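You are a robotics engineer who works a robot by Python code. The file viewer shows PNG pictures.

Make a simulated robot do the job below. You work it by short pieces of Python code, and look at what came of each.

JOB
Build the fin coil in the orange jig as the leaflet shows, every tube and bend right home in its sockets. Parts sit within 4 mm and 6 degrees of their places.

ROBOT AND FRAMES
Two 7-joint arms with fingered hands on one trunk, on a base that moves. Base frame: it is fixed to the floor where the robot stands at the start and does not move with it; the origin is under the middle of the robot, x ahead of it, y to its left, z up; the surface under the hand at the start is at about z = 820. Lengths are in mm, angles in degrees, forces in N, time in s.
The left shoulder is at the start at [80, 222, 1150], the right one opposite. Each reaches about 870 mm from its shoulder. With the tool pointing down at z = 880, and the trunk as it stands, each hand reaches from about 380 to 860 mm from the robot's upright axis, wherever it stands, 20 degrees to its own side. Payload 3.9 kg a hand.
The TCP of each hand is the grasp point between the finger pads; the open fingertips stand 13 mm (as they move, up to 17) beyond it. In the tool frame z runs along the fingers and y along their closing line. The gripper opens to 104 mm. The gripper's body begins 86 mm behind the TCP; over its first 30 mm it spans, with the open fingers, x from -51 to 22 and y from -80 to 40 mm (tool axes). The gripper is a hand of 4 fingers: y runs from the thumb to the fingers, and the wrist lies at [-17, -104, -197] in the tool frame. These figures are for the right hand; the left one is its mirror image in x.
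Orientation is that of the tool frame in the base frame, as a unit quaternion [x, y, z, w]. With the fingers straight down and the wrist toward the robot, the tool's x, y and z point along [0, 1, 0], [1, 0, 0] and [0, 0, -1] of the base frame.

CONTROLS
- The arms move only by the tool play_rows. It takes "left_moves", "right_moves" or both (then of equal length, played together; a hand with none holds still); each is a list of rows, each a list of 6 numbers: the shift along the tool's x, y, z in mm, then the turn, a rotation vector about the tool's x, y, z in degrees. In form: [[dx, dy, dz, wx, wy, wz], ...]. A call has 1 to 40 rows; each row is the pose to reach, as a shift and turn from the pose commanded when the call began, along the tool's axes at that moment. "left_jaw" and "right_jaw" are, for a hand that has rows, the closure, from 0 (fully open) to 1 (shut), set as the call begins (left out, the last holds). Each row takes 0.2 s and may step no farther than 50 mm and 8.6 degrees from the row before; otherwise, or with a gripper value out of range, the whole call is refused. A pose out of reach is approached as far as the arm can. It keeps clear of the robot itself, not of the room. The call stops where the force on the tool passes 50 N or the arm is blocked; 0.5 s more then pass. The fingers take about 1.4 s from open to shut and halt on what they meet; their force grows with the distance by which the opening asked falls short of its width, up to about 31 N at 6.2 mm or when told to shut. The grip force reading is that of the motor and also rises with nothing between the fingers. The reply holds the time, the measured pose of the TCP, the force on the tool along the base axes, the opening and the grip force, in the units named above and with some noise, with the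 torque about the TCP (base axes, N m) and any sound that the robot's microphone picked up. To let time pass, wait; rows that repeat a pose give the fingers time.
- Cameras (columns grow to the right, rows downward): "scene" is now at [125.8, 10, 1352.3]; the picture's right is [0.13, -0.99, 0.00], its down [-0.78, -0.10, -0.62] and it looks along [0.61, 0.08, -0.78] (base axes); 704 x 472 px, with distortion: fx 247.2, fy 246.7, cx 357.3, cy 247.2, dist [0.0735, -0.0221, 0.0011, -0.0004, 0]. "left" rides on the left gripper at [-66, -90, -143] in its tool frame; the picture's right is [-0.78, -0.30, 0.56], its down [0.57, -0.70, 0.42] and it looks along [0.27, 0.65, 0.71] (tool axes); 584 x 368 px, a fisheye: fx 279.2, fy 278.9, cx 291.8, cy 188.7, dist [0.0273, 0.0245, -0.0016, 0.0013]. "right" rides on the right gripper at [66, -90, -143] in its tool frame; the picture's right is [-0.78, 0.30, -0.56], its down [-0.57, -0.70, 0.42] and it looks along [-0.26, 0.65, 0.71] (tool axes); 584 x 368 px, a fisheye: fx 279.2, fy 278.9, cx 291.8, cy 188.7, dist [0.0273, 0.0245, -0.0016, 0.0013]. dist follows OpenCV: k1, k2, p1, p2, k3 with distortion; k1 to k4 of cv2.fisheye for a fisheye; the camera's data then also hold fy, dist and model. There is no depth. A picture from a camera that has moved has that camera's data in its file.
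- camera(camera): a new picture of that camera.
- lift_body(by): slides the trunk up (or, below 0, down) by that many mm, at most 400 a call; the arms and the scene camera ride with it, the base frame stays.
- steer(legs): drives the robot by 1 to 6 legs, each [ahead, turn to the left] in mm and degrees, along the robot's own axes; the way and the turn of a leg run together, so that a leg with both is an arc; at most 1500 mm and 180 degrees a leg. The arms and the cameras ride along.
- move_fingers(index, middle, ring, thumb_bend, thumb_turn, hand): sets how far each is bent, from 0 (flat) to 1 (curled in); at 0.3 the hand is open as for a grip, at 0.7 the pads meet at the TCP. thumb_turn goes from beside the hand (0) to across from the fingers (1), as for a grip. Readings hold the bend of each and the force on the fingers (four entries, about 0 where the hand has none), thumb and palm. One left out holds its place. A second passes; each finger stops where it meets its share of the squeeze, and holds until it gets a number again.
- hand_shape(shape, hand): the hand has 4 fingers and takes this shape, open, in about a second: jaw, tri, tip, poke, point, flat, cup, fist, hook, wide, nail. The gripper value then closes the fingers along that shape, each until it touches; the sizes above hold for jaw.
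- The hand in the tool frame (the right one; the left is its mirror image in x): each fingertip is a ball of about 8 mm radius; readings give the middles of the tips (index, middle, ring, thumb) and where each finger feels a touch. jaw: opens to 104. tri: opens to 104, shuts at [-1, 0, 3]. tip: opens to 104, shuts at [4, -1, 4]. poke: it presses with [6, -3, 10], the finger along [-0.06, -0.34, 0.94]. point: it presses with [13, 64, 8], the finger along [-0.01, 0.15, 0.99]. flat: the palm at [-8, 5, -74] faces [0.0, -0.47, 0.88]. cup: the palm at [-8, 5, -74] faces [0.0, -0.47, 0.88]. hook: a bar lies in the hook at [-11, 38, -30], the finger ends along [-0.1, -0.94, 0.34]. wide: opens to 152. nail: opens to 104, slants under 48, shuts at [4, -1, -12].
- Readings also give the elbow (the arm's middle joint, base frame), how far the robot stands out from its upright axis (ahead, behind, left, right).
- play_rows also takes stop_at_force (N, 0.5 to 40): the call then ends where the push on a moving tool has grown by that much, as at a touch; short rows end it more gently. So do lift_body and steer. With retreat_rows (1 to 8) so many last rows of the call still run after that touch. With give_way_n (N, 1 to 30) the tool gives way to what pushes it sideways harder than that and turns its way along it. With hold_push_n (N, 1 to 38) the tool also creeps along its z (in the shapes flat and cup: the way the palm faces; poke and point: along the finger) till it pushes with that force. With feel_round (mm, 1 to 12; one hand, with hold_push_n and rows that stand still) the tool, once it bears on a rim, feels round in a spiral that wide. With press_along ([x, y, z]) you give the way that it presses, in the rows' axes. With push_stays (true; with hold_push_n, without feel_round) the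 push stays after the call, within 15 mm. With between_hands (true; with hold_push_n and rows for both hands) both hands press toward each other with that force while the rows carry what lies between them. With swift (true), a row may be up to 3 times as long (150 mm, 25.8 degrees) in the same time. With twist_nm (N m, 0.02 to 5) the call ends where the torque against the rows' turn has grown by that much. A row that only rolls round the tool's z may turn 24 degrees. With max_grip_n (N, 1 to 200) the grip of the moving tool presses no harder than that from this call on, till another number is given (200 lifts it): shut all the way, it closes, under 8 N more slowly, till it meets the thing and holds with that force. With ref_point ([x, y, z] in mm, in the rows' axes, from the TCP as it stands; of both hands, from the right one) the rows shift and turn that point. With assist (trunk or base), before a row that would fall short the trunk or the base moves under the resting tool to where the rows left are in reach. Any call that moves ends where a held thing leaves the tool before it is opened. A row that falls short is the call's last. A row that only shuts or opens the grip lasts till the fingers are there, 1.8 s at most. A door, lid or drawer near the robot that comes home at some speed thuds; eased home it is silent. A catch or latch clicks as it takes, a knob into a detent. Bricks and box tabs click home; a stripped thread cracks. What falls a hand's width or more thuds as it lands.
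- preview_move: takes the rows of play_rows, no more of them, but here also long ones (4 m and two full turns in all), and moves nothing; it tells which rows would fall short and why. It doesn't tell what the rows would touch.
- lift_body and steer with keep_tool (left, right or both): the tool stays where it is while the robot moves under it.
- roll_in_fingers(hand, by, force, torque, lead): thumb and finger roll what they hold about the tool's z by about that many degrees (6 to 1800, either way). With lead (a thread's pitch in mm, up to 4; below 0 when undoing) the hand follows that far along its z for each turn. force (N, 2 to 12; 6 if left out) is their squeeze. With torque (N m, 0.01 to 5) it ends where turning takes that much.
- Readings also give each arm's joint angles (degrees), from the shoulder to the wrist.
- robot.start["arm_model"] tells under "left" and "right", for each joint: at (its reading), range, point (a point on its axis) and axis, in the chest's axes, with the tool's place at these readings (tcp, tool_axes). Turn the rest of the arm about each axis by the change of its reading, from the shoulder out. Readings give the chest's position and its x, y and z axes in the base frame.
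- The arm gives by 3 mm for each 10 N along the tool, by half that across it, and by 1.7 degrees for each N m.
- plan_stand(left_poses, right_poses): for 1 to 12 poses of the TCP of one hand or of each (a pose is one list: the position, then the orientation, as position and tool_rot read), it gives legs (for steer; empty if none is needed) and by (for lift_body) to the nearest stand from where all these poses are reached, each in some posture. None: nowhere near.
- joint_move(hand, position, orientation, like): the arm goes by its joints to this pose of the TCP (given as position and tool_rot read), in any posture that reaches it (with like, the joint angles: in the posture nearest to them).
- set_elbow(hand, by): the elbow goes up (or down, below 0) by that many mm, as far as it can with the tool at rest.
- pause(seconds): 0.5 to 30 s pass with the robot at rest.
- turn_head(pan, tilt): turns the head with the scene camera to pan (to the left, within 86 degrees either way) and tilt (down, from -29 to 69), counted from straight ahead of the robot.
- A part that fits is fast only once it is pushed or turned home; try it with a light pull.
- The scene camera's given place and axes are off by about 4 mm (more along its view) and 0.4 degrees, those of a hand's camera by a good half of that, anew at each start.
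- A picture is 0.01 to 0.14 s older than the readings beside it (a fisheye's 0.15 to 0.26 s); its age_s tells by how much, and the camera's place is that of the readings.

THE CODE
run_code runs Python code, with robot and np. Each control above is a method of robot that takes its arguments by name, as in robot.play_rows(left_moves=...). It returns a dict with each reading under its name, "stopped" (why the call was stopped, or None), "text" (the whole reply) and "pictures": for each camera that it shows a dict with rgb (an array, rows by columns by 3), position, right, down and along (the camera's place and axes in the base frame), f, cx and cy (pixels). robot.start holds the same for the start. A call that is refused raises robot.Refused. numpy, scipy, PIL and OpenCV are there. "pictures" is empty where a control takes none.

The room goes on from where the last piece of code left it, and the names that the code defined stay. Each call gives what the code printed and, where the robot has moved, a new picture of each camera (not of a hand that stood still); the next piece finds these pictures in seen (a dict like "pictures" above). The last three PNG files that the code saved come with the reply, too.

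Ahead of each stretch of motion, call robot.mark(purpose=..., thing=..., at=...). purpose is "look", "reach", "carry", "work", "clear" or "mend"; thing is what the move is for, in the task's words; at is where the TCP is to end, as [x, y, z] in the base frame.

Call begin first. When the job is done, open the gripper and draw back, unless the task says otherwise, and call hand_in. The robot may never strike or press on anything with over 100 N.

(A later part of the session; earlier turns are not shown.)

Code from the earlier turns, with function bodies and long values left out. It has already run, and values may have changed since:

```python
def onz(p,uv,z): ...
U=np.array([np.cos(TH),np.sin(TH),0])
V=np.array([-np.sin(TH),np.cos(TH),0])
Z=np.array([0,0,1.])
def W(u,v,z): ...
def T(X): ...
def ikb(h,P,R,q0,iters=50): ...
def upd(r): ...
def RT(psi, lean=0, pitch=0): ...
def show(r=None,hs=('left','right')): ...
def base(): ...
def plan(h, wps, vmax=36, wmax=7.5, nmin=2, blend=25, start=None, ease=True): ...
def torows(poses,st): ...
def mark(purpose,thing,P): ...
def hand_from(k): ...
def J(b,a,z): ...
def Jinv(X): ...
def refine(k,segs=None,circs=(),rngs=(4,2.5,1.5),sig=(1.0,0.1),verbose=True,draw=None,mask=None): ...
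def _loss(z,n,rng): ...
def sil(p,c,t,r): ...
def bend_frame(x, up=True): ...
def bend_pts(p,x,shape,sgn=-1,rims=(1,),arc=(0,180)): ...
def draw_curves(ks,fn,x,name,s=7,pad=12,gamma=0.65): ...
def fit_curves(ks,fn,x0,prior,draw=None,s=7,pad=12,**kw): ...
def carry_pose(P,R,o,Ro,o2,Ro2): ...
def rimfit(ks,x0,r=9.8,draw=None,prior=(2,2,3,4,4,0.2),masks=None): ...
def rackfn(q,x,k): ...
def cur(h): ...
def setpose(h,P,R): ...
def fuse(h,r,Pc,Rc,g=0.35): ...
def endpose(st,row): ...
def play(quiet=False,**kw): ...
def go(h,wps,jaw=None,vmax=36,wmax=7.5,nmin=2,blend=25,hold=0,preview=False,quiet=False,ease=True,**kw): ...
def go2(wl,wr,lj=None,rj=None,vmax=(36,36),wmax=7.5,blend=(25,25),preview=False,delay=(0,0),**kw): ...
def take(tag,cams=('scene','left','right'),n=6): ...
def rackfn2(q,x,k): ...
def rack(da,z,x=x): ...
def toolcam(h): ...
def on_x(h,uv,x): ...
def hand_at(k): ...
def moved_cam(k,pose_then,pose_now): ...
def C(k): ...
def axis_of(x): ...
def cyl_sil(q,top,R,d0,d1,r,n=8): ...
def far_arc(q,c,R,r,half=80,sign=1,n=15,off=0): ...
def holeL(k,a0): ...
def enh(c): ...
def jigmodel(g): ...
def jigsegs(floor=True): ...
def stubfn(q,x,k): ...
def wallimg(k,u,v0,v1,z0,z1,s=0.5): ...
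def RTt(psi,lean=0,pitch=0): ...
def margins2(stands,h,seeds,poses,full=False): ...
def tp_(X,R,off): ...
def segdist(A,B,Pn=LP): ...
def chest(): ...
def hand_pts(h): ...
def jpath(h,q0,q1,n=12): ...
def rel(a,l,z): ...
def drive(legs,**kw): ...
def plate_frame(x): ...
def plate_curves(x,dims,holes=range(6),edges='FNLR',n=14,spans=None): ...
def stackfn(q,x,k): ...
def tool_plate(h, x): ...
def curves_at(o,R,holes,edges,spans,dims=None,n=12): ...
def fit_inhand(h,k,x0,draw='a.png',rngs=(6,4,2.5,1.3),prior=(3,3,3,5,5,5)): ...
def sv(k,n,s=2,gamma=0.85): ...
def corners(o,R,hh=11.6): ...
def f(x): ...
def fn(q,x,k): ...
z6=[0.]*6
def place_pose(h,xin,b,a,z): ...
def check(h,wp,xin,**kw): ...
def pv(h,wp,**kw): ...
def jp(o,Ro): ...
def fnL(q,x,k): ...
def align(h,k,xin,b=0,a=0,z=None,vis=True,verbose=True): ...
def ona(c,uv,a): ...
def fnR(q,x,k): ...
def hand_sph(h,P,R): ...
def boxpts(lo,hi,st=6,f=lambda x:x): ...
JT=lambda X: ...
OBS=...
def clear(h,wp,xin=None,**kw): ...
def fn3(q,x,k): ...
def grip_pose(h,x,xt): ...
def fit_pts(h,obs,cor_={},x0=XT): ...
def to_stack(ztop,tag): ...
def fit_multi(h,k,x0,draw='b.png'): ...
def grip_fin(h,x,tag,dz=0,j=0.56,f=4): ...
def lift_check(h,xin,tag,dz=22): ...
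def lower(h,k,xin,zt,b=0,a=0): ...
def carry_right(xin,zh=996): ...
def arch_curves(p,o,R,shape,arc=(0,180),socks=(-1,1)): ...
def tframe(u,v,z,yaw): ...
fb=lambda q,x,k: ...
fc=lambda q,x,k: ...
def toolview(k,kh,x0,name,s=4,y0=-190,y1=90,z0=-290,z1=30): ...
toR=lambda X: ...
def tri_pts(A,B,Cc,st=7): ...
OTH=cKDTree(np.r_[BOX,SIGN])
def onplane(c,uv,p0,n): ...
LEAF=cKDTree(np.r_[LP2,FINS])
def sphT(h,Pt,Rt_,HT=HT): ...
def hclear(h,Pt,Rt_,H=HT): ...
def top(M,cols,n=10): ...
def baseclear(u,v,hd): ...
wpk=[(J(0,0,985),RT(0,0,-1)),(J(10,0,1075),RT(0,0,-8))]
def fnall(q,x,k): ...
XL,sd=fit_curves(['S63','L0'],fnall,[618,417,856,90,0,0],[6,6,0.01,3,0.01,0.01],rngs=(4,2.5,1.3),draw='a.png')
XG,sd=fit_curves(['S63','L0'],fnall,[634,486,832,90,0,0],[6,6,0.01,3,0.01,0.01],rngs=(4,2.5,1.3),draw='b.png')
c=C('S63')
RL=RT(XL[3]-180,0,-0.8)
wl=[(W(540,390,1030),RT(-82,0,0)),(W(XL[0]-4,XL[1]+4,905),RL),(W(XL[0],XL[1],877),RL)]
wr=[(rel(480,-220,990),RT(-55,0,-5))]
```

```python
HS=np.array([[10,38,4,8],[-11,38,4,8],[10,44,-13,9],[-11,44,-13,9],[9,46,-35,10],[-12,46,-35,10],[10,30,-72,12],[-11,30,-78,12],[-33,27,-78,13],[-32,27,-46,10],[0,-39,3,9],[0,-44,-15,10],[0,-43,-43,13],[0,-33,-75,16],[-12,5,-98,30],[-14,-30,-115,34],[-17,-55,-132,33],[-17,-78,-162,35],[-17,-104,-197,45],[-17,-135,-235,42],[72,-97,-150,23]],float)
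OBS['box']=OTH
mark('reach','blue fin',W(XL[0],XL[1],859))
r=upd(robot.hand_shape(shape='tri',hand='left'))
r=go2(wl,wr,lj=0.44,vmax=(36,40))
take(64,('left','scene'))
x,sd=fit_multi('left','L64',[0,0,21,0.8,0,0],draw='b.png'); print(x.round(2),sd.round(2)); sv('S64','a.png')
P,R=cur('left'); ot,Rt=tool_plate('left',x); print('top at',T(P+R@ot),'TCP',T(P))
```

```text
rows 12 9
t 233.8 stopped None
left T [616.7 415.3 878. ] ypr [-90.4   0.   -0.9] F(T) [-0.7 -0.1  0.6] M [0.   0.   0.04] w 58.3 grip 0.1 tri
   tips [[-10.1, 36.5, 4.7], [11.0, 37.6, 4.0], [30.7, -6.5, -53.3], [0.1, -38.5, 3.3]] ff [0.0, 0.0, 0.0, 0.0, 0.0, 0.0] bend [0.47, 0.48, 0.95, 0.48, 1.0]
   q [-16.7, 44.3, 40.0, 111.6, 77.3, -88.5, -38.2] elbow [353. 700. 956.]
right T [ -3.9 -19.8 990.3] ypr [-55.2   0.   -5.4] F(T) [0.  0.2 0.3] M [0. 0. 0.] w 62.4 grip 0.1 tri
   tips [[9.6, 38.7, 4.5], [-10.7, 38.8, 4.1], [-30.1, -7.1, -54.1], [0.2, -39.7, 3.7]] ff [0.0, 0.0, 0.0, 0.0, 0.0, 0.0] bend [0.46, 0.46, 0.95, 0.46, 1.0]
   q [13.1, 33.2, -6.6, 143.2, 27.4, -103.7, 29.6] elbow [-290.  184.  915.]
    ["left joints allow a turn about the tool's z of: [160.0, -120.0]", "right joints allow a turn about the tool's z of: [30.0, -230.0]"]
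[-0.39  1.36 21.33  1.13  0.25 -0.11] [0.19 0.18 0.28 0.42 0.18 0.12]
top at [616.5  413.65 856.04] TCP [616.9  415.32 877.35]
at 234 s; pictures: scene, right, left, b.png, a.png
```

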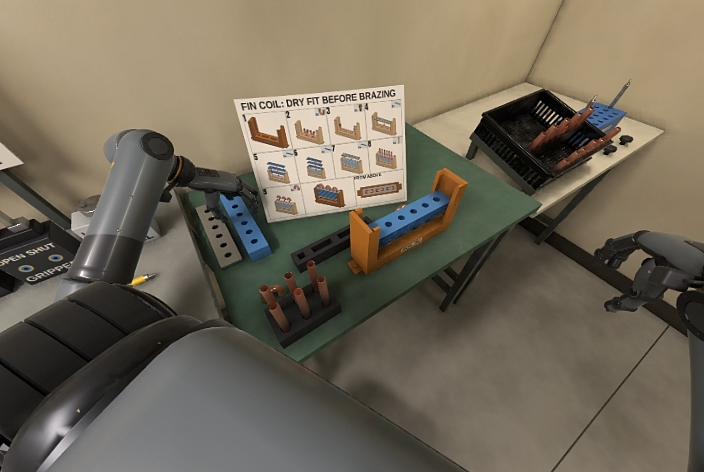

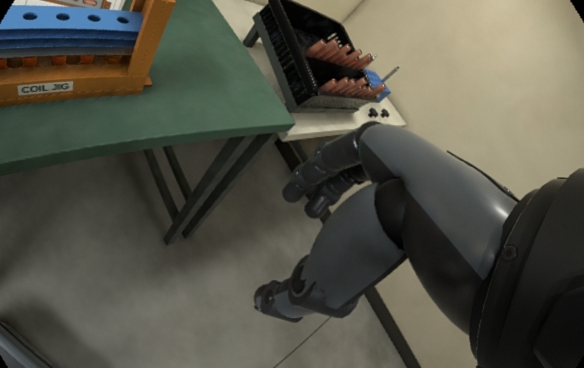

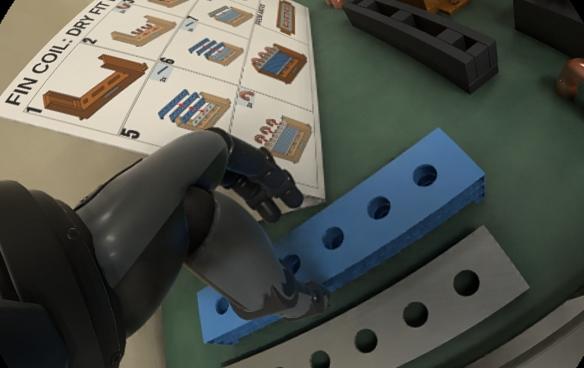

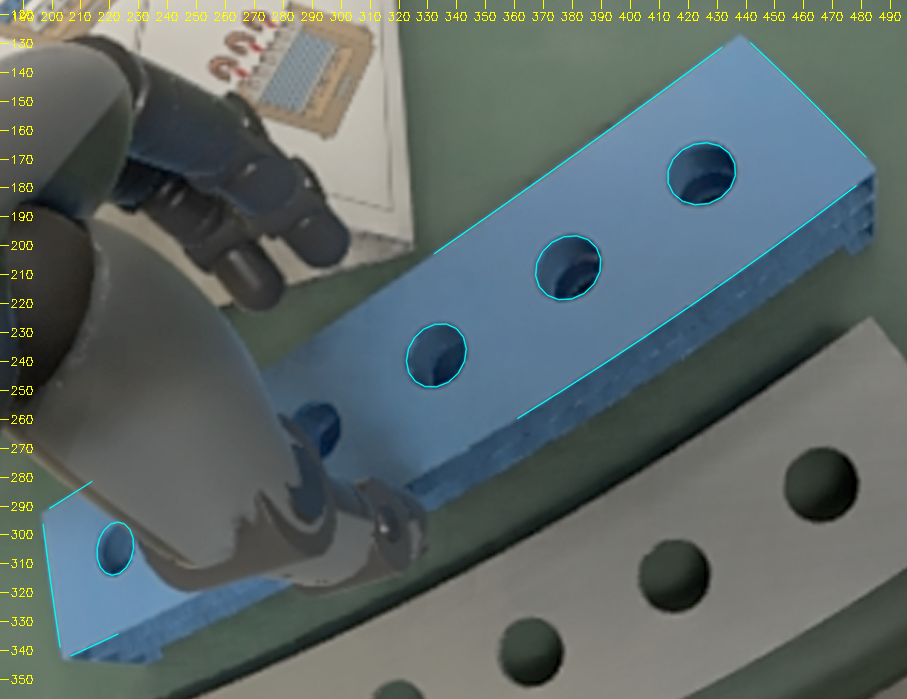

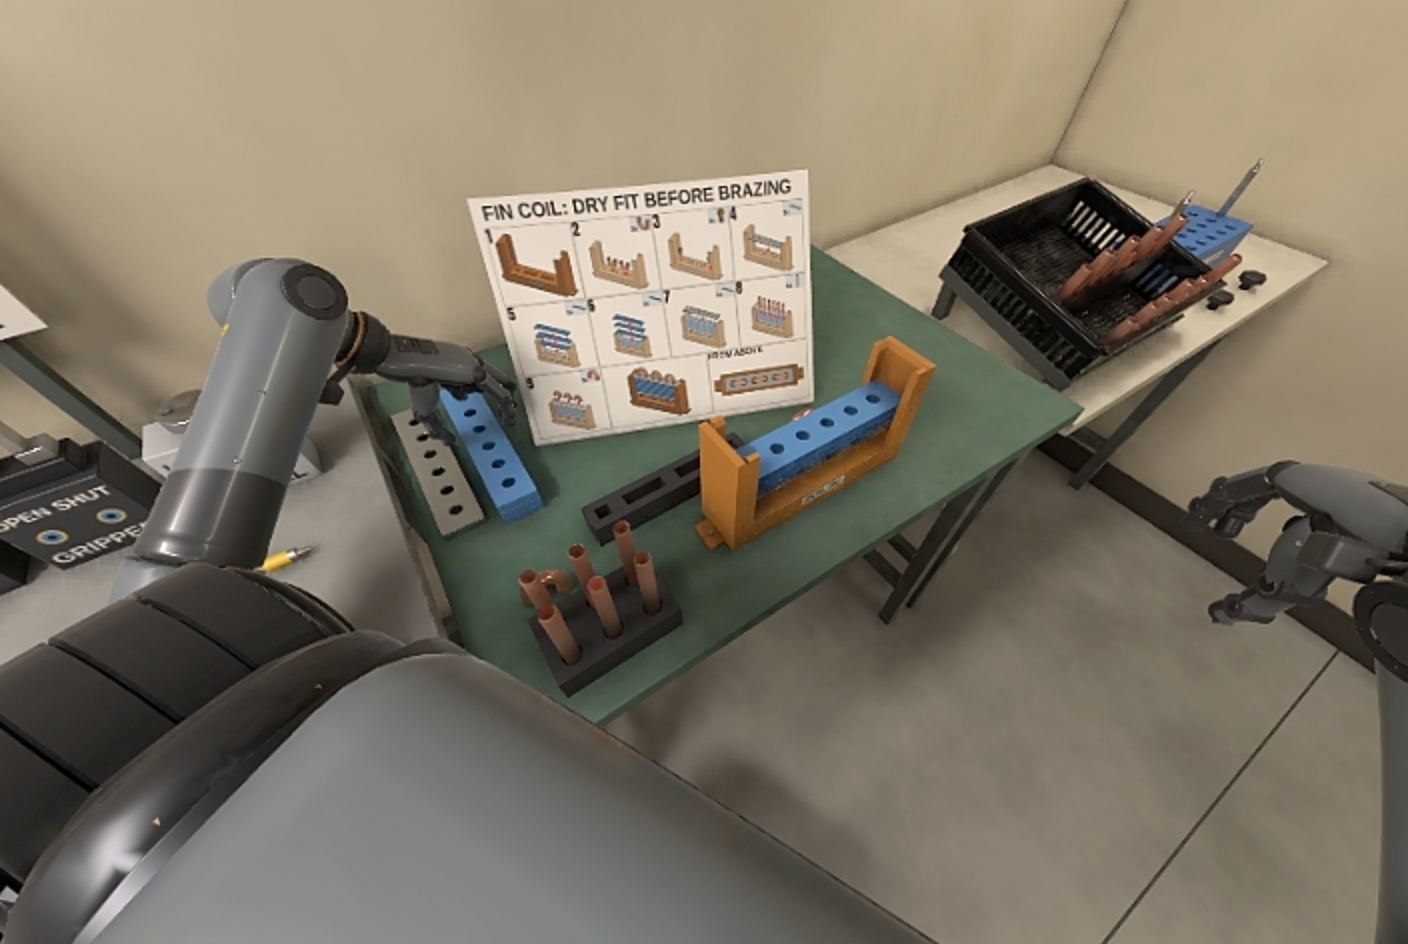

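```python
r=upd(robot.set_elbow(hand='left',by=130)); print(T(r['left_elbow']),r['left_joint angles'],r['stopped'])
take(65,('left',))
x,sd=fit_multi('left','L65',x,draw='b.png'); print(x.round(2),sd.round(2))
P,R=cur('left'); ot,Rt=tool_plate('left',x); print('top at',T(P+R@ot),'TCP',T(P),T(r['left_position']))
XT=[0.5,0.4,2.7,0.8,0,0]
XIN,ok=grip_fin('left',x,66,np.clip(856-T(P+R@ot)[2],-1.5,1.5)*0.5,j=0.585,f=4); print(ok)
```

```text
[ 374.61  766.37 1078.9 ] [-38.3, 67.5, 36.9, 110.3, 98.1, -63.0, -37.3] None
[-0.49  1.18 21.44  0.78  0.22 -0.02] [0.2  0.17 0.28 0.45 0.19 0.12]
top at [616.4  413.83 855.93] TCP [616.9  415.32 877.35] [616.68 415.13 877.8 ]
t 237.3 stopped None
left T [616.  414.3 859.3] ypr [-90.3   0.   -0.9] F(T) [0.2 0.8 0. ] M [ 0.01  0.02 -0.03] w 46.4 grip 3.8 tri
   tips [[-9.3, 30.8, 3.5], [11.4, 31.0, 4.4], [30.1, -7.5, -59.8], [0.2, -31.2, 3.5]] ff [1.9, 1.7, 0.1, 0.0, 3.7, 0.1] bend [0.52, 0.52, 0.99, 0.52, 1.0]
   q [-37.3, 66.7, 33.9, 109.8, 96.8, -61.2, -38.2] elbow [ 378.  764. 1070.]
    ['left_mean force: [0.08, -0.14, -0.08]', 'left_touch: [[-9.7, 25.0, 4.7], [11.2, 24.5, 4.4], -, [-0.5, -25.8, 3.0]]', 'right_mean force: [0.11, 0.14, -0.05]', "left joints allow a turn about the tool's z of: [160.0, -180.0]"]
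[ 0.52  1.15  3.06  0.93  0.23 -0.18] [0.19 0.16 0.24 0.36 0.16 0.11]
False
at 237 s; pictures: scene, left, b.png, c.png
```

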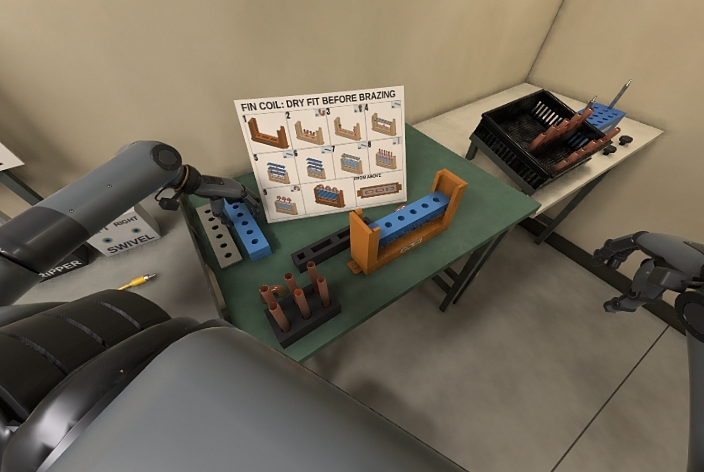

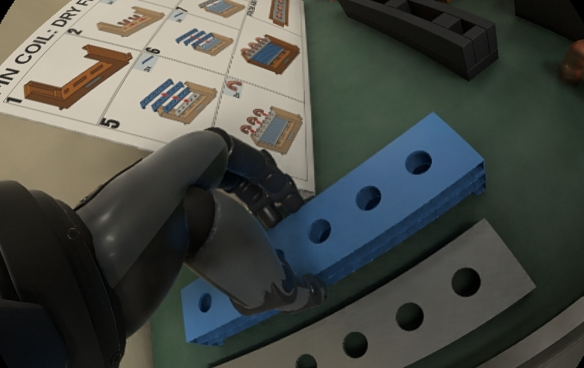

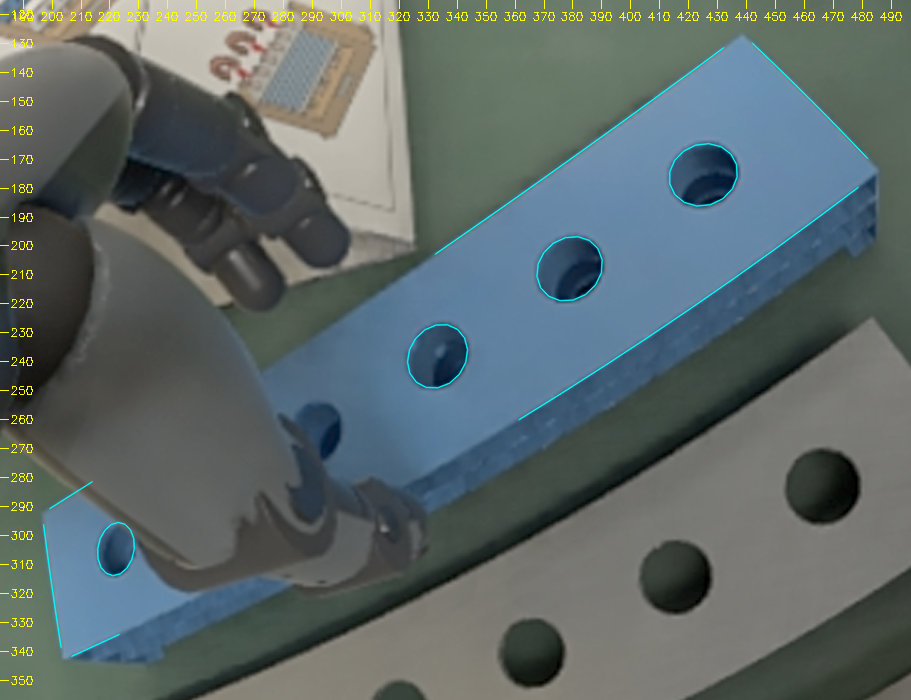

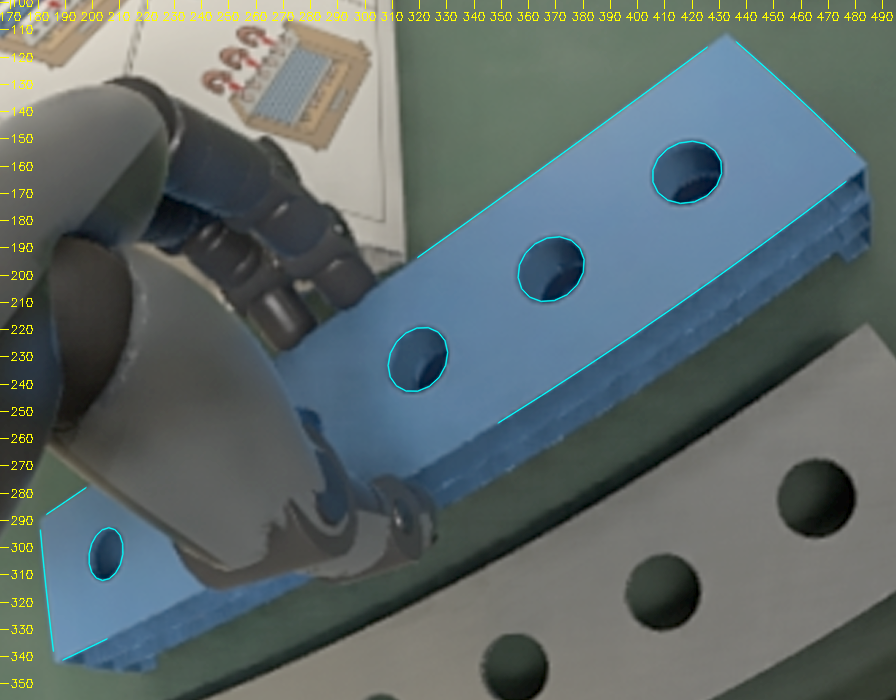

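```python
def carry_left(xin,zh=998,run=True):
    P0,R0=cur('left'); PJ,RJh=place_pose('left',xin,0,0,zh); t0=T(P0)
    wp=[(P0+40*Z,R0),(W(t0[0]-40,t0[1]-6,955),RT(-82,0,-1)),(W(480,320,1012),RT(-48,0,-1)),(W(385,170,1018),RT(-13,0,-1)),(PJ+19*Z+4*U+7*V,RJh)]
    ok=clear('left',wp,xin,vmax=34,blend=20)
    if ok and run:
        poses,st=plan('left',wp,34,7.5,blend=20); poses=[(P0+6*Z,R0)]+poses[:-1]+[(PJ+14*Z+U+V,RJh),(PJ+5*Z,RJh),(PJ,RJh),(PJ,RJh)]
        return play(left_moves=torows(poses,st))
Z4=922.8+12
mark('carry','blue fin',J(0,0,Z4+3))
r=carry_left(XIN)
if r is not None:
    take(67,('left','scene'))
    x,sd=fit_multi('left','L67',XIN,draw='b.png'); print(x.round(2),sd.round(2)); XIN=x
    refine('L67',segs=jigsegs(False),draw='a.png'); align('left','L67',XIN);
```

```text
17 left hand would fall short: row 8, 9, 10, 11, 12, 13, 14, 15, 16, 17 (row 8: joint 1, 4 at its end (1 is at the shoulder); short by 28.0 mm and 7.0 degrees; another posture of the arm reaches the last pose; with assist the robot looks for a place from which the rows are in reach) {'leaf': (14, 'row', 0, 'part', 3), 'post': (21, 'row', 8, 'part', 41), 'tubes': (85, 'row', 5, 'part', 41), 'box': (82, 'row', 0, 'part', 18)}
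at 237 s; pictures: scene
```

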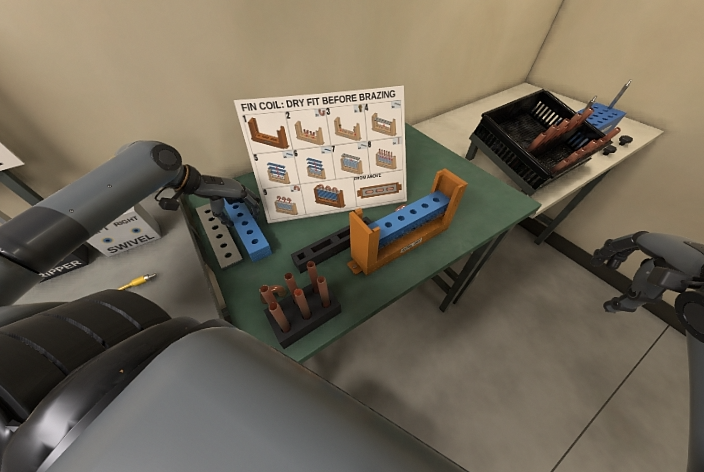

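```python
P0,R0=cur('left'); PJ,RJh=place_pose('left',XIN,0,0,998); t0=T(P0)
opts={'a':[(W(600,400,950),RT(-85,0,-1)),(W(545,260,1012),RT(-50,0,-1)),(W(440,110,1018),RT(-15,0,-1))],
'b':[(W(590,400,955),RT(-88,0,-1)),(W(520,230,1012),RT(-65,0,-1)),(W(430,90,1018),RT(-25,0,-1))],
'c':[(W(600,405,955),RT(-80,0,-1)),(W(560,280,1012),RT(-35,0,-1)),(W(450,110,1018),RT(-5,0,-1))]}
for k,o in opts.items():
    print(k); clear('left',[(P0+40*Z,R0)]+o+[(PJ+19*Z+7*U,RJh),(PJ-60*Z,RJh)],XIN,vmax=34,blend=20)
def armik(h,P,R,q0,iters=50):
    c,Rc=chest(); q,e,m,pts=ikb(h,((np.array(P)-c)@Rc)[None],(Rc.T@R)[None],q0,iters); return q[0],e[0],m[0],T(c+pts[0]@Rc.T)
for nm,(P,R) in (('stack',(P0,R0)),('mid',opts['a'][1]),('jig',(PJ,RJh))):
    for sd_ in ([-37,67,34,110,97,-61,-38],[10,60,0,110,70,-80,0],[40,45,-50,100,50,-80,50],[80,40,-70,110,70,-90,100]):
        q,e,m,pts=armik('left',P,R,sd_); print(nm,q.round(),e.round(1),m.round(),pts[3].round())
```

```text
a
20 every row is in reach {'leaf': (12, 'row', 5, 'part', 98), 'post': (0, 'row', 17, 'part', 81), 'tubes': (131, 'row', 19, 'part', 40), 'box': (82, 'row', 0, 'part', 18)}
b
21 every row is in reach {'leaf': (3, 'row', 6, 'part', 80), 'post': (1, 'row', 18, 'part', 81), 'tubes': (113, 'row', 5, 'part', 41), 'box': (82, 'row', 0, 'part', 18)}
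c
22 every row is in reach {'leaf': (14, 'row', 0, 'part', 3), 'post': (1, 'row', 19, 'part', 81), 'tubes': (131, 'row', 21, 'part', 40), 'box': (82, 'row', 0, 'part', 18)}
stack [-30.  57.  35. 111.  88. -71. -38.] 0.0 33.0 [ 366.  749. 1021.]
stack [-26.  53.  35. 111.  85. -75. -38.] 0.0 33.0 [ 361.  739. 1000.]
stack [  88.  125. -117.  109.  136.  -36.  -59.] 0.0 22.0 [ 407.  717. 1238.]
stack [  88.  125. -117.  109.  136.  -36.  -59.] 0.0 22.0 [ 407.  717. 1237.]
mid [-26.  91.  29. 131.  66. -66.  52.] 0.0 13.0 [ 441.  700. 1164.]
mid [ -9.  78.  19. 131.  60. -78.  46.] 0.0 13.0 [ 445.  684. 1093.]
mid [-19.  87.  24. 131.  64. -70.  50.] 0.0 13.0 [ 443.  696. 1139.]
mid [ 44. 125. -52. 136.  75. -42.  60.] 0.0 8.0 [ 404.  685. 1292.]
jig [ 118.   54. -109.  118.   88.  -91.  142.] 0.0 24.0 [ 397.  386. 1322.]
jig [ 119.   54. -110.  118.   89.  -90.  142.] 0.0 25.0 [ 394.  386. 1325.]
jig [ 119.   53. -110.  118.   89.  -90.  142.] 0.0 25.0 [ 394.  386. 1326.]
jig [ 119.   53. -110.  118.   89.  -90.  142.] 0.0 25.0 [ 393.  386. 1327.]
at 237 s; pictures: scene
```

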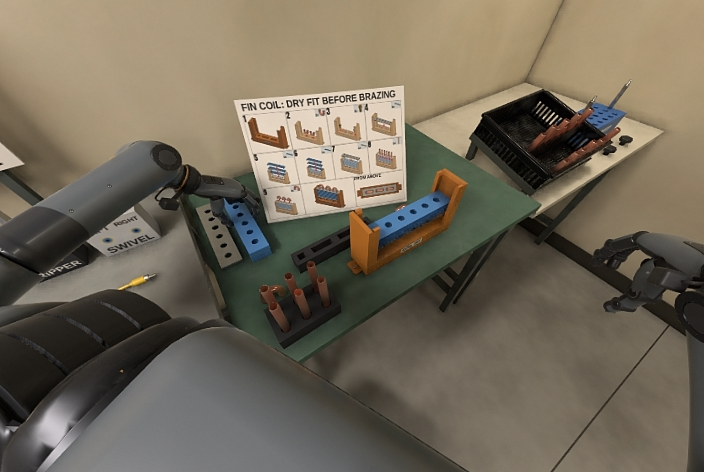

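```python
def rowclear(h,wp,xin,tree,**kw):
    out=[]
    for P,R in plan(h,wp,**kw)[0]:
        X,rad=hand_sph(h,P,R)
        if xin is not None:
            ot,Rt=tool_plate(h,xin); cs=corners(P+R@ot,R@Rt); pts=T(np.concatenate([np.linspace(cs[j],cs[j+2],20) for j in(0,1,4,5)])); X=np.r_[X,pts]; rad=np.r_[rad,np.zeros(len(pts))]
        out.append(int((tree.query(X)[0]-rad).min()))
    return out
opts={'c':[(W(600,405,955),RT(-80,0,-1)),(W(560,280,1012),RT(-35,0,-1)),(W(450,110,1018),RT(-5,0,-1))],
'd':[(W(590,412,965),RT(-78,0,-1)),(W(540,275,1016),RT(-40,0,-1)),(W(435,115,1018),RT(-10,0,-1))],
'e':[(W(585,412,965),RT(-80,0,-1)),(W(520,270,1016),RT(-48,0,-1)),(W(420,120,1018),RT(-15,0,-1))]}
for k,o in opts.items():
    wp=[(P0+40*Z,R0)]+o+[(PJ+19*Z+7*U,RJh)]; print(k,rowclear('left',wp,XIN,LEAF,vmax=34,blend=20)); clear('left',wp+[(PJ-60*Z,RJh)],XIN,vmax=34,blend=20)
```

```text
c [14, 24, 37, 43, 38, 33, 33, 36, 42, 52, 65, 72, 78, 84, 81, 88, 109, 132, 151, 159]
22 every row is in reach {'leaf': (14, 'row', 0, 'part', 3), 'post': (1, 'row', 19, 'part', 81), 'tubes': (131, 'row', 21, 'part', 40), 'box': (82, 'row', 0, 'part', 18)}
d [14, 26, 42, 56, 50, 43, 41, 44, 50, 64, 79, 90, 97, 103, 106, 119, 137, 152, 159]
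21 every row is in reach {'leaf': (14, 'row', 0, 'part', 3), 'post': (0, 'row', 18, 'part', 81), 'tubes': (130, 'row', 5, 'part', 41), 'box': (82, 'row', 0, 'part', 18)}
e [14, 26, 44, 57, 48, 40, 36, 39, 54, 70, 87, 104, 114, 121, 131, 144, 154, 159]
20 every row is in reach {'leaf': (14, 'row', 0, 'part', 3), 'post': (0, 'row', 17, 'part', 81), 'tubes': (115, 'row', 5, 'part', 41), 'box': (82, 'row', 0, 'part', 18)}
at 237 s; pictures: scene
```

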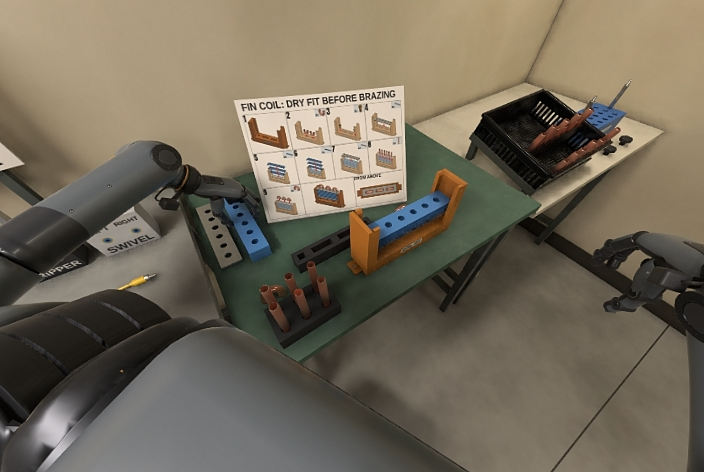

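```python
def carry_left(xin,zh=998,run=True,first=None):
    P0,R0=cur('left'); PJ,RJh=place_pose('left',xin,0,0,zh); t0=T(P0)
    wp=[(P0+40*Z,R0)]+([first] if first else [])+[(W(590,412,965),RT(-78,0,-1)),(W(540,275,1016),RT(-40,0,-1)),(W(435,115,1019),RT(-10,0,-1)),(PJ+19*Z+8*U+2*V,RJh)]
    ok=clear('left',wp,xin,vmax=34,blend=20)
    if ok and run:
        poses,st=plan('left',wp,34,7.5,blend=20); poses=[(P0+6*Z,R0)]+poses[:-1]+[(PJ+15*Z+2*U,RJh),(PJ+5*Z,RJh),(PJ,RJh),(PJ,RJh)]
        return play(left_moves=torows(poses,st))
r=carry_left(XIN)
if r is not None:
    take(67,('left','scene'))
    x,sd=fit_multi('left','L67',XIN,draw='b.png'); print(x.round(2),sd.round(2)); XIN=x
    refine('L67',segs=jigsegs(False),draw='a.png'); align('left','L67',XIN);
```

```text
19 every row is in reach {'leaf': (14, 'row', 0, 'part', 3), 'post': (28, 'row', 16, 'part', 41), 'tubes': (130, 'row', 5, 'part', 41), 'box': (82, 'row', 0, 'part', 18)}
t 242.9 stopped None
left T [331.5  85.  999.8] ypr [-0.4 -0.2 -1. ] F(T) [ 0.3  0.4 -0.9] M [-0.01 -0.   -0.06] w 45.5 grip 4.0 tri
   tips [[-9.3, 30.8, 3.5], [11.4, 31.0, 4.4], [29.7, -5.9, -60.6], [0.2, -31.2, 3.5]] ff [2.3, 1.5, 0.0, 0.0, 3.8, 0.1] bend [0.52, 0.52, 1.0, 0.53, 1.0]
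   q [89.3, 54.9, -79.1, 117.6, 72.6, -112.0, 138.2] elbow [ 440.  382. 1210.]
    ['left_touch: [[-10.1, 24.7, 3.9], [11.1, 25.1, 3.4], -, [0.4, -24.5, 2.7]]', "left joints allow a turn about the tool's z of: [290.0, -40.0]"]
[ 0.03  0.96  3.4   0.82  0.3  -0.45] [0.18 0.16 0.23 0.41 0.16 0.11]
L67 ex [ 0.73 -0.26  0.58  0.1  -0.02  0.09] inl 81 / 101 med 0.2
plate in jig [ -0.13  -1.4  995.95   0.2   -0.25   0.16]
at 243 s; pictures: scene, left, b.png, a.png
```

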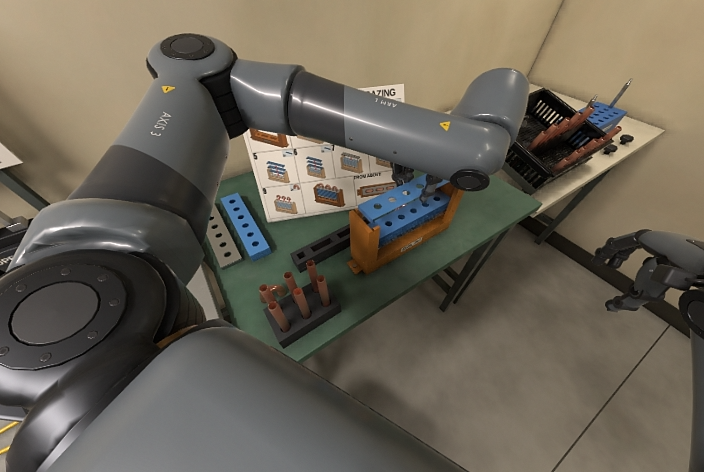

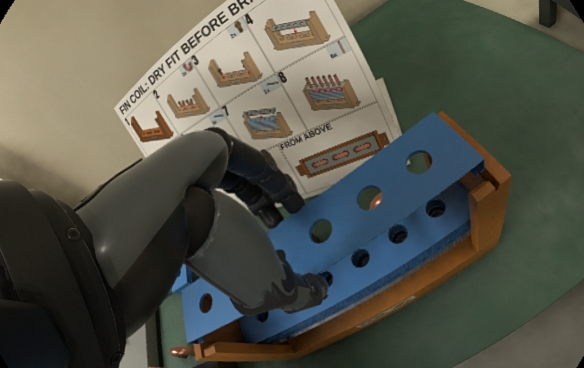

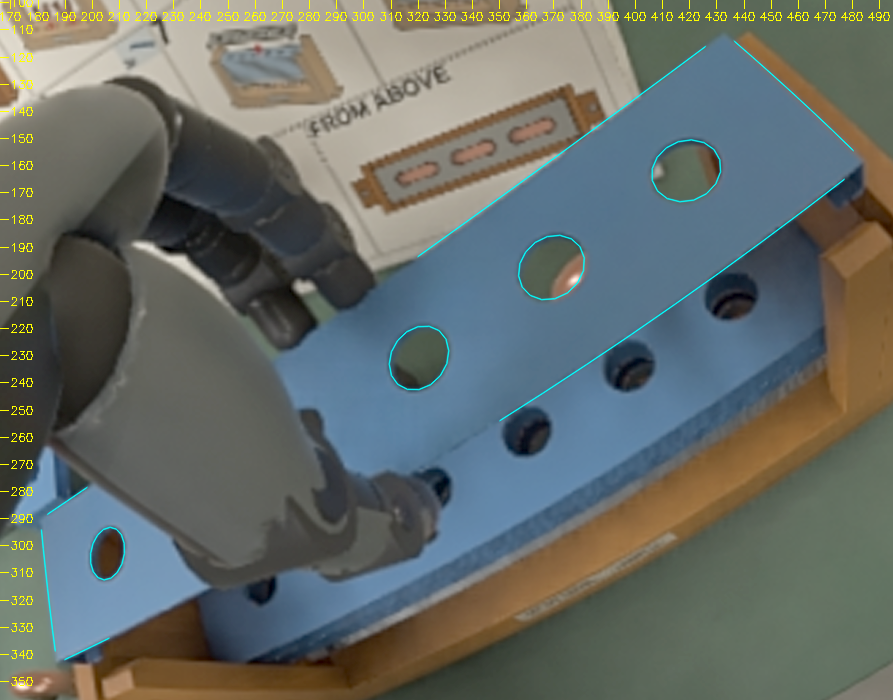

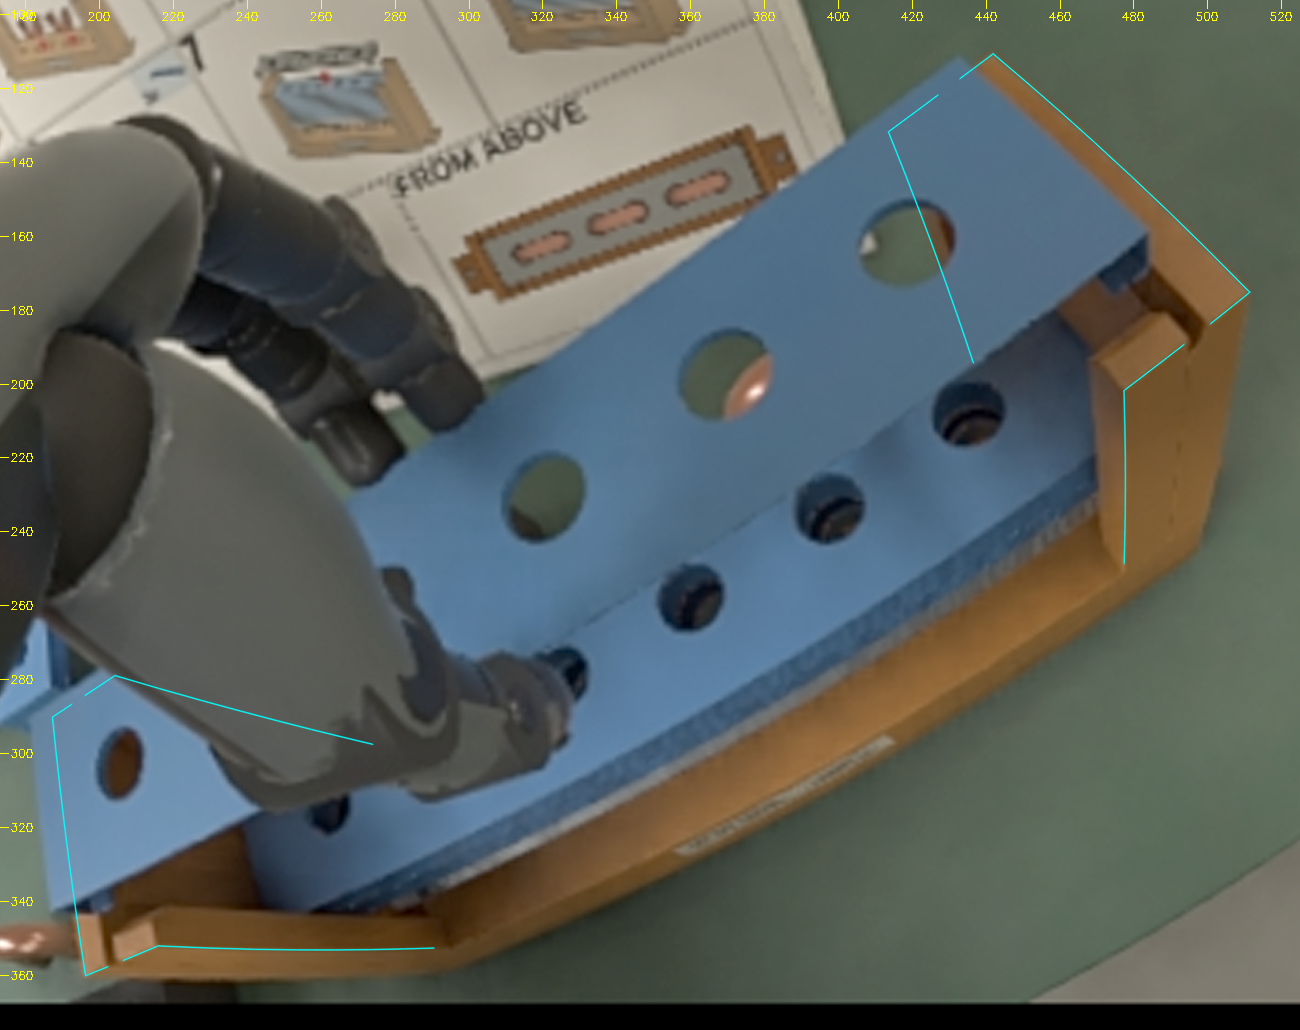

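```python
def put(h,k,xin,zt,tag,thing,b=0,a=0,j=0.44):
    r=lower(h,k,xin,zt,b,a); P,R=cur(h)
    if P[2]<zt+14:
        mark('clear',thing,J(0,0,1005))
        r=play(quiet=True,**{h+'_moves':[z6]*2,h+'_jaw':j})
    take(tag,(h,)); k2=h[0].upper()+str(tag)
    x,sd=fit_multi(h,k2,xin,draw='b.png'); print(x.round(2),sd.round(2))
    refine(k2,segs=jigsegs(False)); Pv,Rv=hand_from(k2); ot,Rt=tool_plate(h,x); q=jp(Pv+Rv@ot,Rv@Rt); print('lies at',q); return q
q=put('left','L67',XIN,Z4,68,'blue fin')
```

```text
plate in jig [ -0.13  -1.4  995.95   0.2   -0.25   0.16]
t 244.8 stopped None
left T [332.9  84.5 939.7] ypr [-0.5 -0.7 -0.9] F(T) [0.8 1.2 0.8] M [ 0.01 -0.01  0.04] w 45.9 grip 4.0 tri
   tips [[-9.3, 30.8, 3.5], [11.4, 31.0, 4.4], [29.7, -5.9, -60.6], [0.2, -31.2, 3.5]] ff [1.9, 1.5, 0.0, 0.0, 3.4, 0.0] bend [0.52, 0.52, 1.0, 0.52, 1.0]
   q [90.6, 53.7, -90.1, 117.7, 70.1, -103.2, 143.0] elbow [ 436.  376. 1211.]
    ['left_touch: [[-11.0, 24.3, 4.2], [12.0, 23.7, 4.2], -, [0.1, -26.6, 2.7]]', "left joints allow a turn about the tool's z of: [300.0, -80.0]"]
[ 0.88  0.94  3.87  0.84  0.62 -0.11] [0.18 0.21 0.31 0.48 0.17 0.12]
L68 ex [ 0.36  0.26  0.99 -0.01  0.03  0.06] inl 83 / 100 med 0.12
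lies at [ -0.    -0.5  934.91  -0.17   0.12  -0.08]
at 246 s; pictures: scene, left, b.png
```

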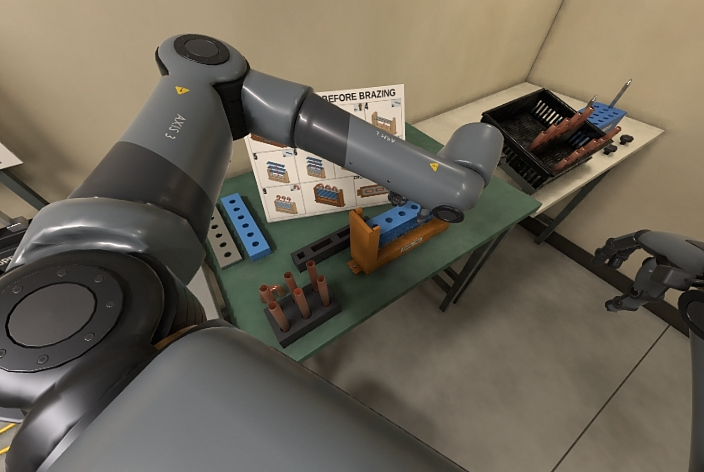

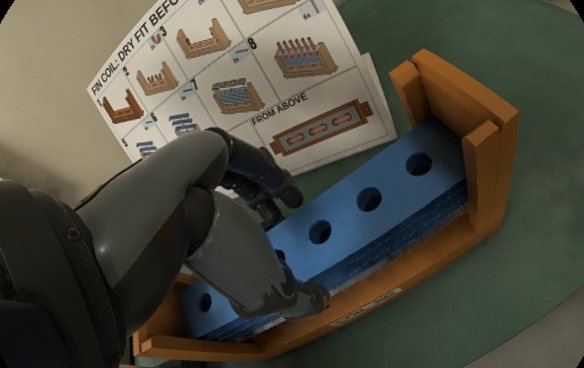

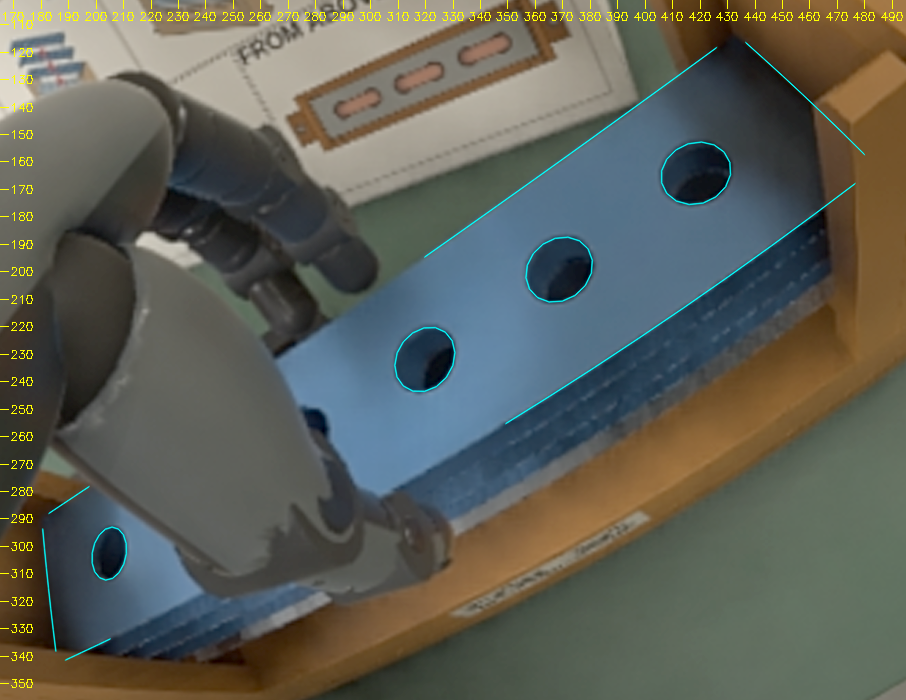

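```python
def to_left(u,v,ztop,yaw,tag,thing,j=None,hov=19):
    P0,R0=cur('left'); RL=RT(yaw-180,0,-0.8)
    wl=[(J(3,0,1000),RT(0,0,-0.5)),(W(435,115,1012),RT(-10,0,-1)),(W(540,275,1005),RT(-42,0,-1)),(W(u-22,v-3,950),RT(-80,0,-1)),(W(u,v+1,ztop+hov+18),RL)]
    if not clear('left',wl+[(W(u,v,ztop+hov),RL)],vmax=44,wmax=8.3): return
    mark('reach',thing,W(u,v,ztop+3))
    poses,st=plan('left',wl,44,8.3); poses=poses[:-1]+[(W(u,v+0.5,ztop+hov+12),RL),(W(u,v,ztop+hov+2),RL),(W(u,v,ztop+hov),RL),(W(u,v,ztop+hov),RL)]
    kw={} if j is None else {'left_jaw':j}
    r=play(quiet=True,left_moves=torows(poses,st),**kw); print(r['stopped'],'elbow',T(r['left_elbow']).round(),r['left_joint angles'])
    take(tag,('left',))
    x,sd=fit_multi('left','L%d'%tag,[0,1,hov,0.8,0,0],draw='b.png'); print(x.round(2),sd.round(2))
    P,R=cur('left'); ot,Rt=tool_plate('left',x); print('top at',T(P+R@ot),'TCP',T(P)); return x
x=to_left(616.5,414.5,844,89.7,69,'blue fin')
```

```text
16 every row is in reach {'leaf': (12, 'row', 15, 'part', 3), 'post': (61, 'row', 4, 'part', 10), 'tubes': (179, 'row', 6, 'part', 11), 'box': (73, 'row', 15, 'part', 18)}
None elbow [ 399.  727. 1222.] [97.2, 128.0, -123.5, 109.7, 129.8, -38.4, -55.1]
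[-1.13  0.95 20.36  1.09  0.04  0.09] [0.15 0.17 0.26 0.47 0.16 0.11]
top at [615.43 413.12 842.8 ] TCP [616.56 414.36 863.14]
at 250 s; pictures: scene, left, b.png
```

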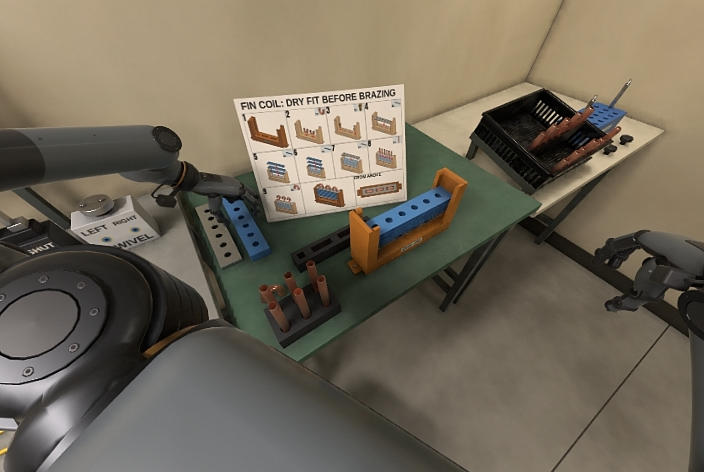

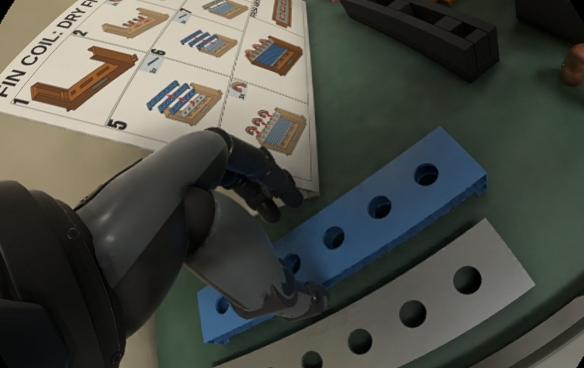

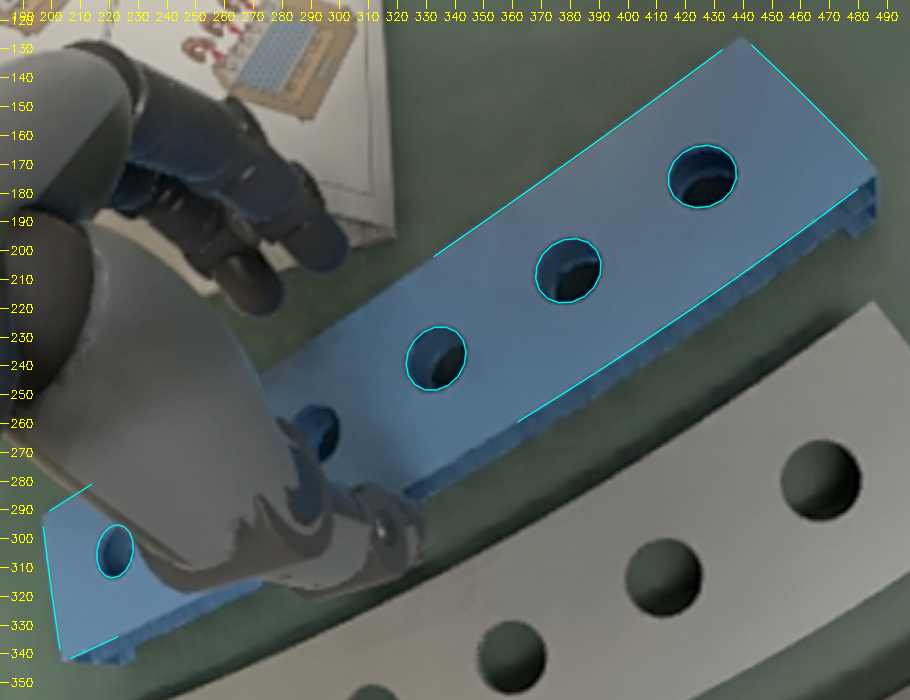

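```python
def grip_fin(h,x,tag,dz=0,j=0.585,f=4,dy=0):
    PG,RG=grip_pose(h,x,XT); PG=PG+dz*Z+dy*RG[:,1]
    r=go(h,[(PG,RG)],vmax=11,quiet=True)
    r=play(**{h+'_moves':[z6]*3,h+'_jaw':j},max_grip_n=f)
    take(tag,(h,)); k=h[0].upper()+str(tag)
    x,sd=fit_multi(h,k,XT,draw='c.png'); print(x.round(2),sd.round(2))
    ff=r[h+'_finger forces']
    ok=0.5<x[2]<4.3 and abs(x[3]-1)<2.5 and abs(x[4])<2 and min(ff[0],ff[1])>0.8 and sd[2]<0.35
    return x,ok
def hover_jig(tag):
    global XIN
    take(tag,('left',)); k='L%d'%tag
    x,sd=fit_multi('left',k,XIN,draw='b.png'); print(x.round(2),sd.round(2)); XIN=x
    refine(k,segs=jigsegs(False)); align('left',k,XIN)
XIN,ok=grip_fin('left',x,70,0.4); print(ok)
Z5=934.9+12
if ok:
    mark('carry','blue fin',J(0,0,Z5+3))
    r=carry_left(XIN)
    if r is not None: hover_jig(71)
```

```text
t 252.7 stopped None
left T [615.9 414.4 846. ] ypr [-90.7   0.   -0.8] F(T) [0.8 0.5 0.3] M [ 0.   -0.01  0.02] w 45.7 grip 4.3 tri
   tips [[-10.1, 30.1, 3.0], [11.4, 30.1, 4.3], [29.8, -6.3, -60.1], [0.2, -33.3, 3.0]] ff [2.0, 1.5, 0.0, 0.0, 3.6, 0.0] bend [0.53, 0.53, 0.99, 0.52, 1.0]
   q [102.1, 126.5, -130.7, 108.1, 130.1, -36.5, -57.3] elbow [ 408.  722. 1220.]
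    ['left_mean force: [0.24, 0.16, 0.14]', 'left_touch: [[-10.0, 24.2, 3.9], [10.6, 23.8, 4.8], -, [0.2, -26.0, 2.8]]', 'right_mean force: [0.06, -0.05, -0.01]', "left joints allow a turn about the tool's z of: [150.0, -20.0]"]
[ 0.75  0.41  2.1   0.49  0.1  -0.75] [0.15 0.16 0.22 0.35 0.14 0.1 ]
True
19 every row is in reach {'leaf': (11, 'row', 0, 'part', 3), 'post': (28, 'row', 16, 'part', 41), 'tubes': (130, 'row', 5, 'part', 41), 'box': (73, 'row', 0, 'part', 18)}
t 257.8 stopped None
left T [334.   86.3 999.8] ypr [-1.  -0.  -0.3] F(T) [ 0.1 -0.6 -0.8] M [-0.01  0.01  0.06] w 45.8 grip 4.6 tri
   tips [[-10.1, 30.1, 3.0], [11.4, 30.1, 4.3], [30.1, -5.3, -60.5], [0.2, -33.3, 3.0]] ff [2.2, 1.9, 0.1, 0.1, 4.0, 0.0] bend [0.53, 0.53, 1.0, 0.53, 1.0]
   q [100.1, 56.6, -90.8, 118.0, 78.9, -103.1, 139.3] elbow [ 429.  385. 1257.]
    ['left_touch: [[-10.0, 24.7, 3.9], [11.4, 24.2, 3.2], -, [0.0, -26.7, 2.9]]', "left joints allow a turn about the tool's z of: [290.0, -40.0]"]
[ 0.89  0.28  2.12  0.81  0.36 -0.63] [0.17 0.16 0.22 0.42 0.15 0.11]
L71 ex [0.97 0.27 0.57 0.1  0.01 0.09] inl 76 / 103 med 0.21
plate in jig [  0.27  -0.2  996.74  -0.2    0.51   0.34]
at 258 s; pictures: scene, left, c.png, b.png
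```

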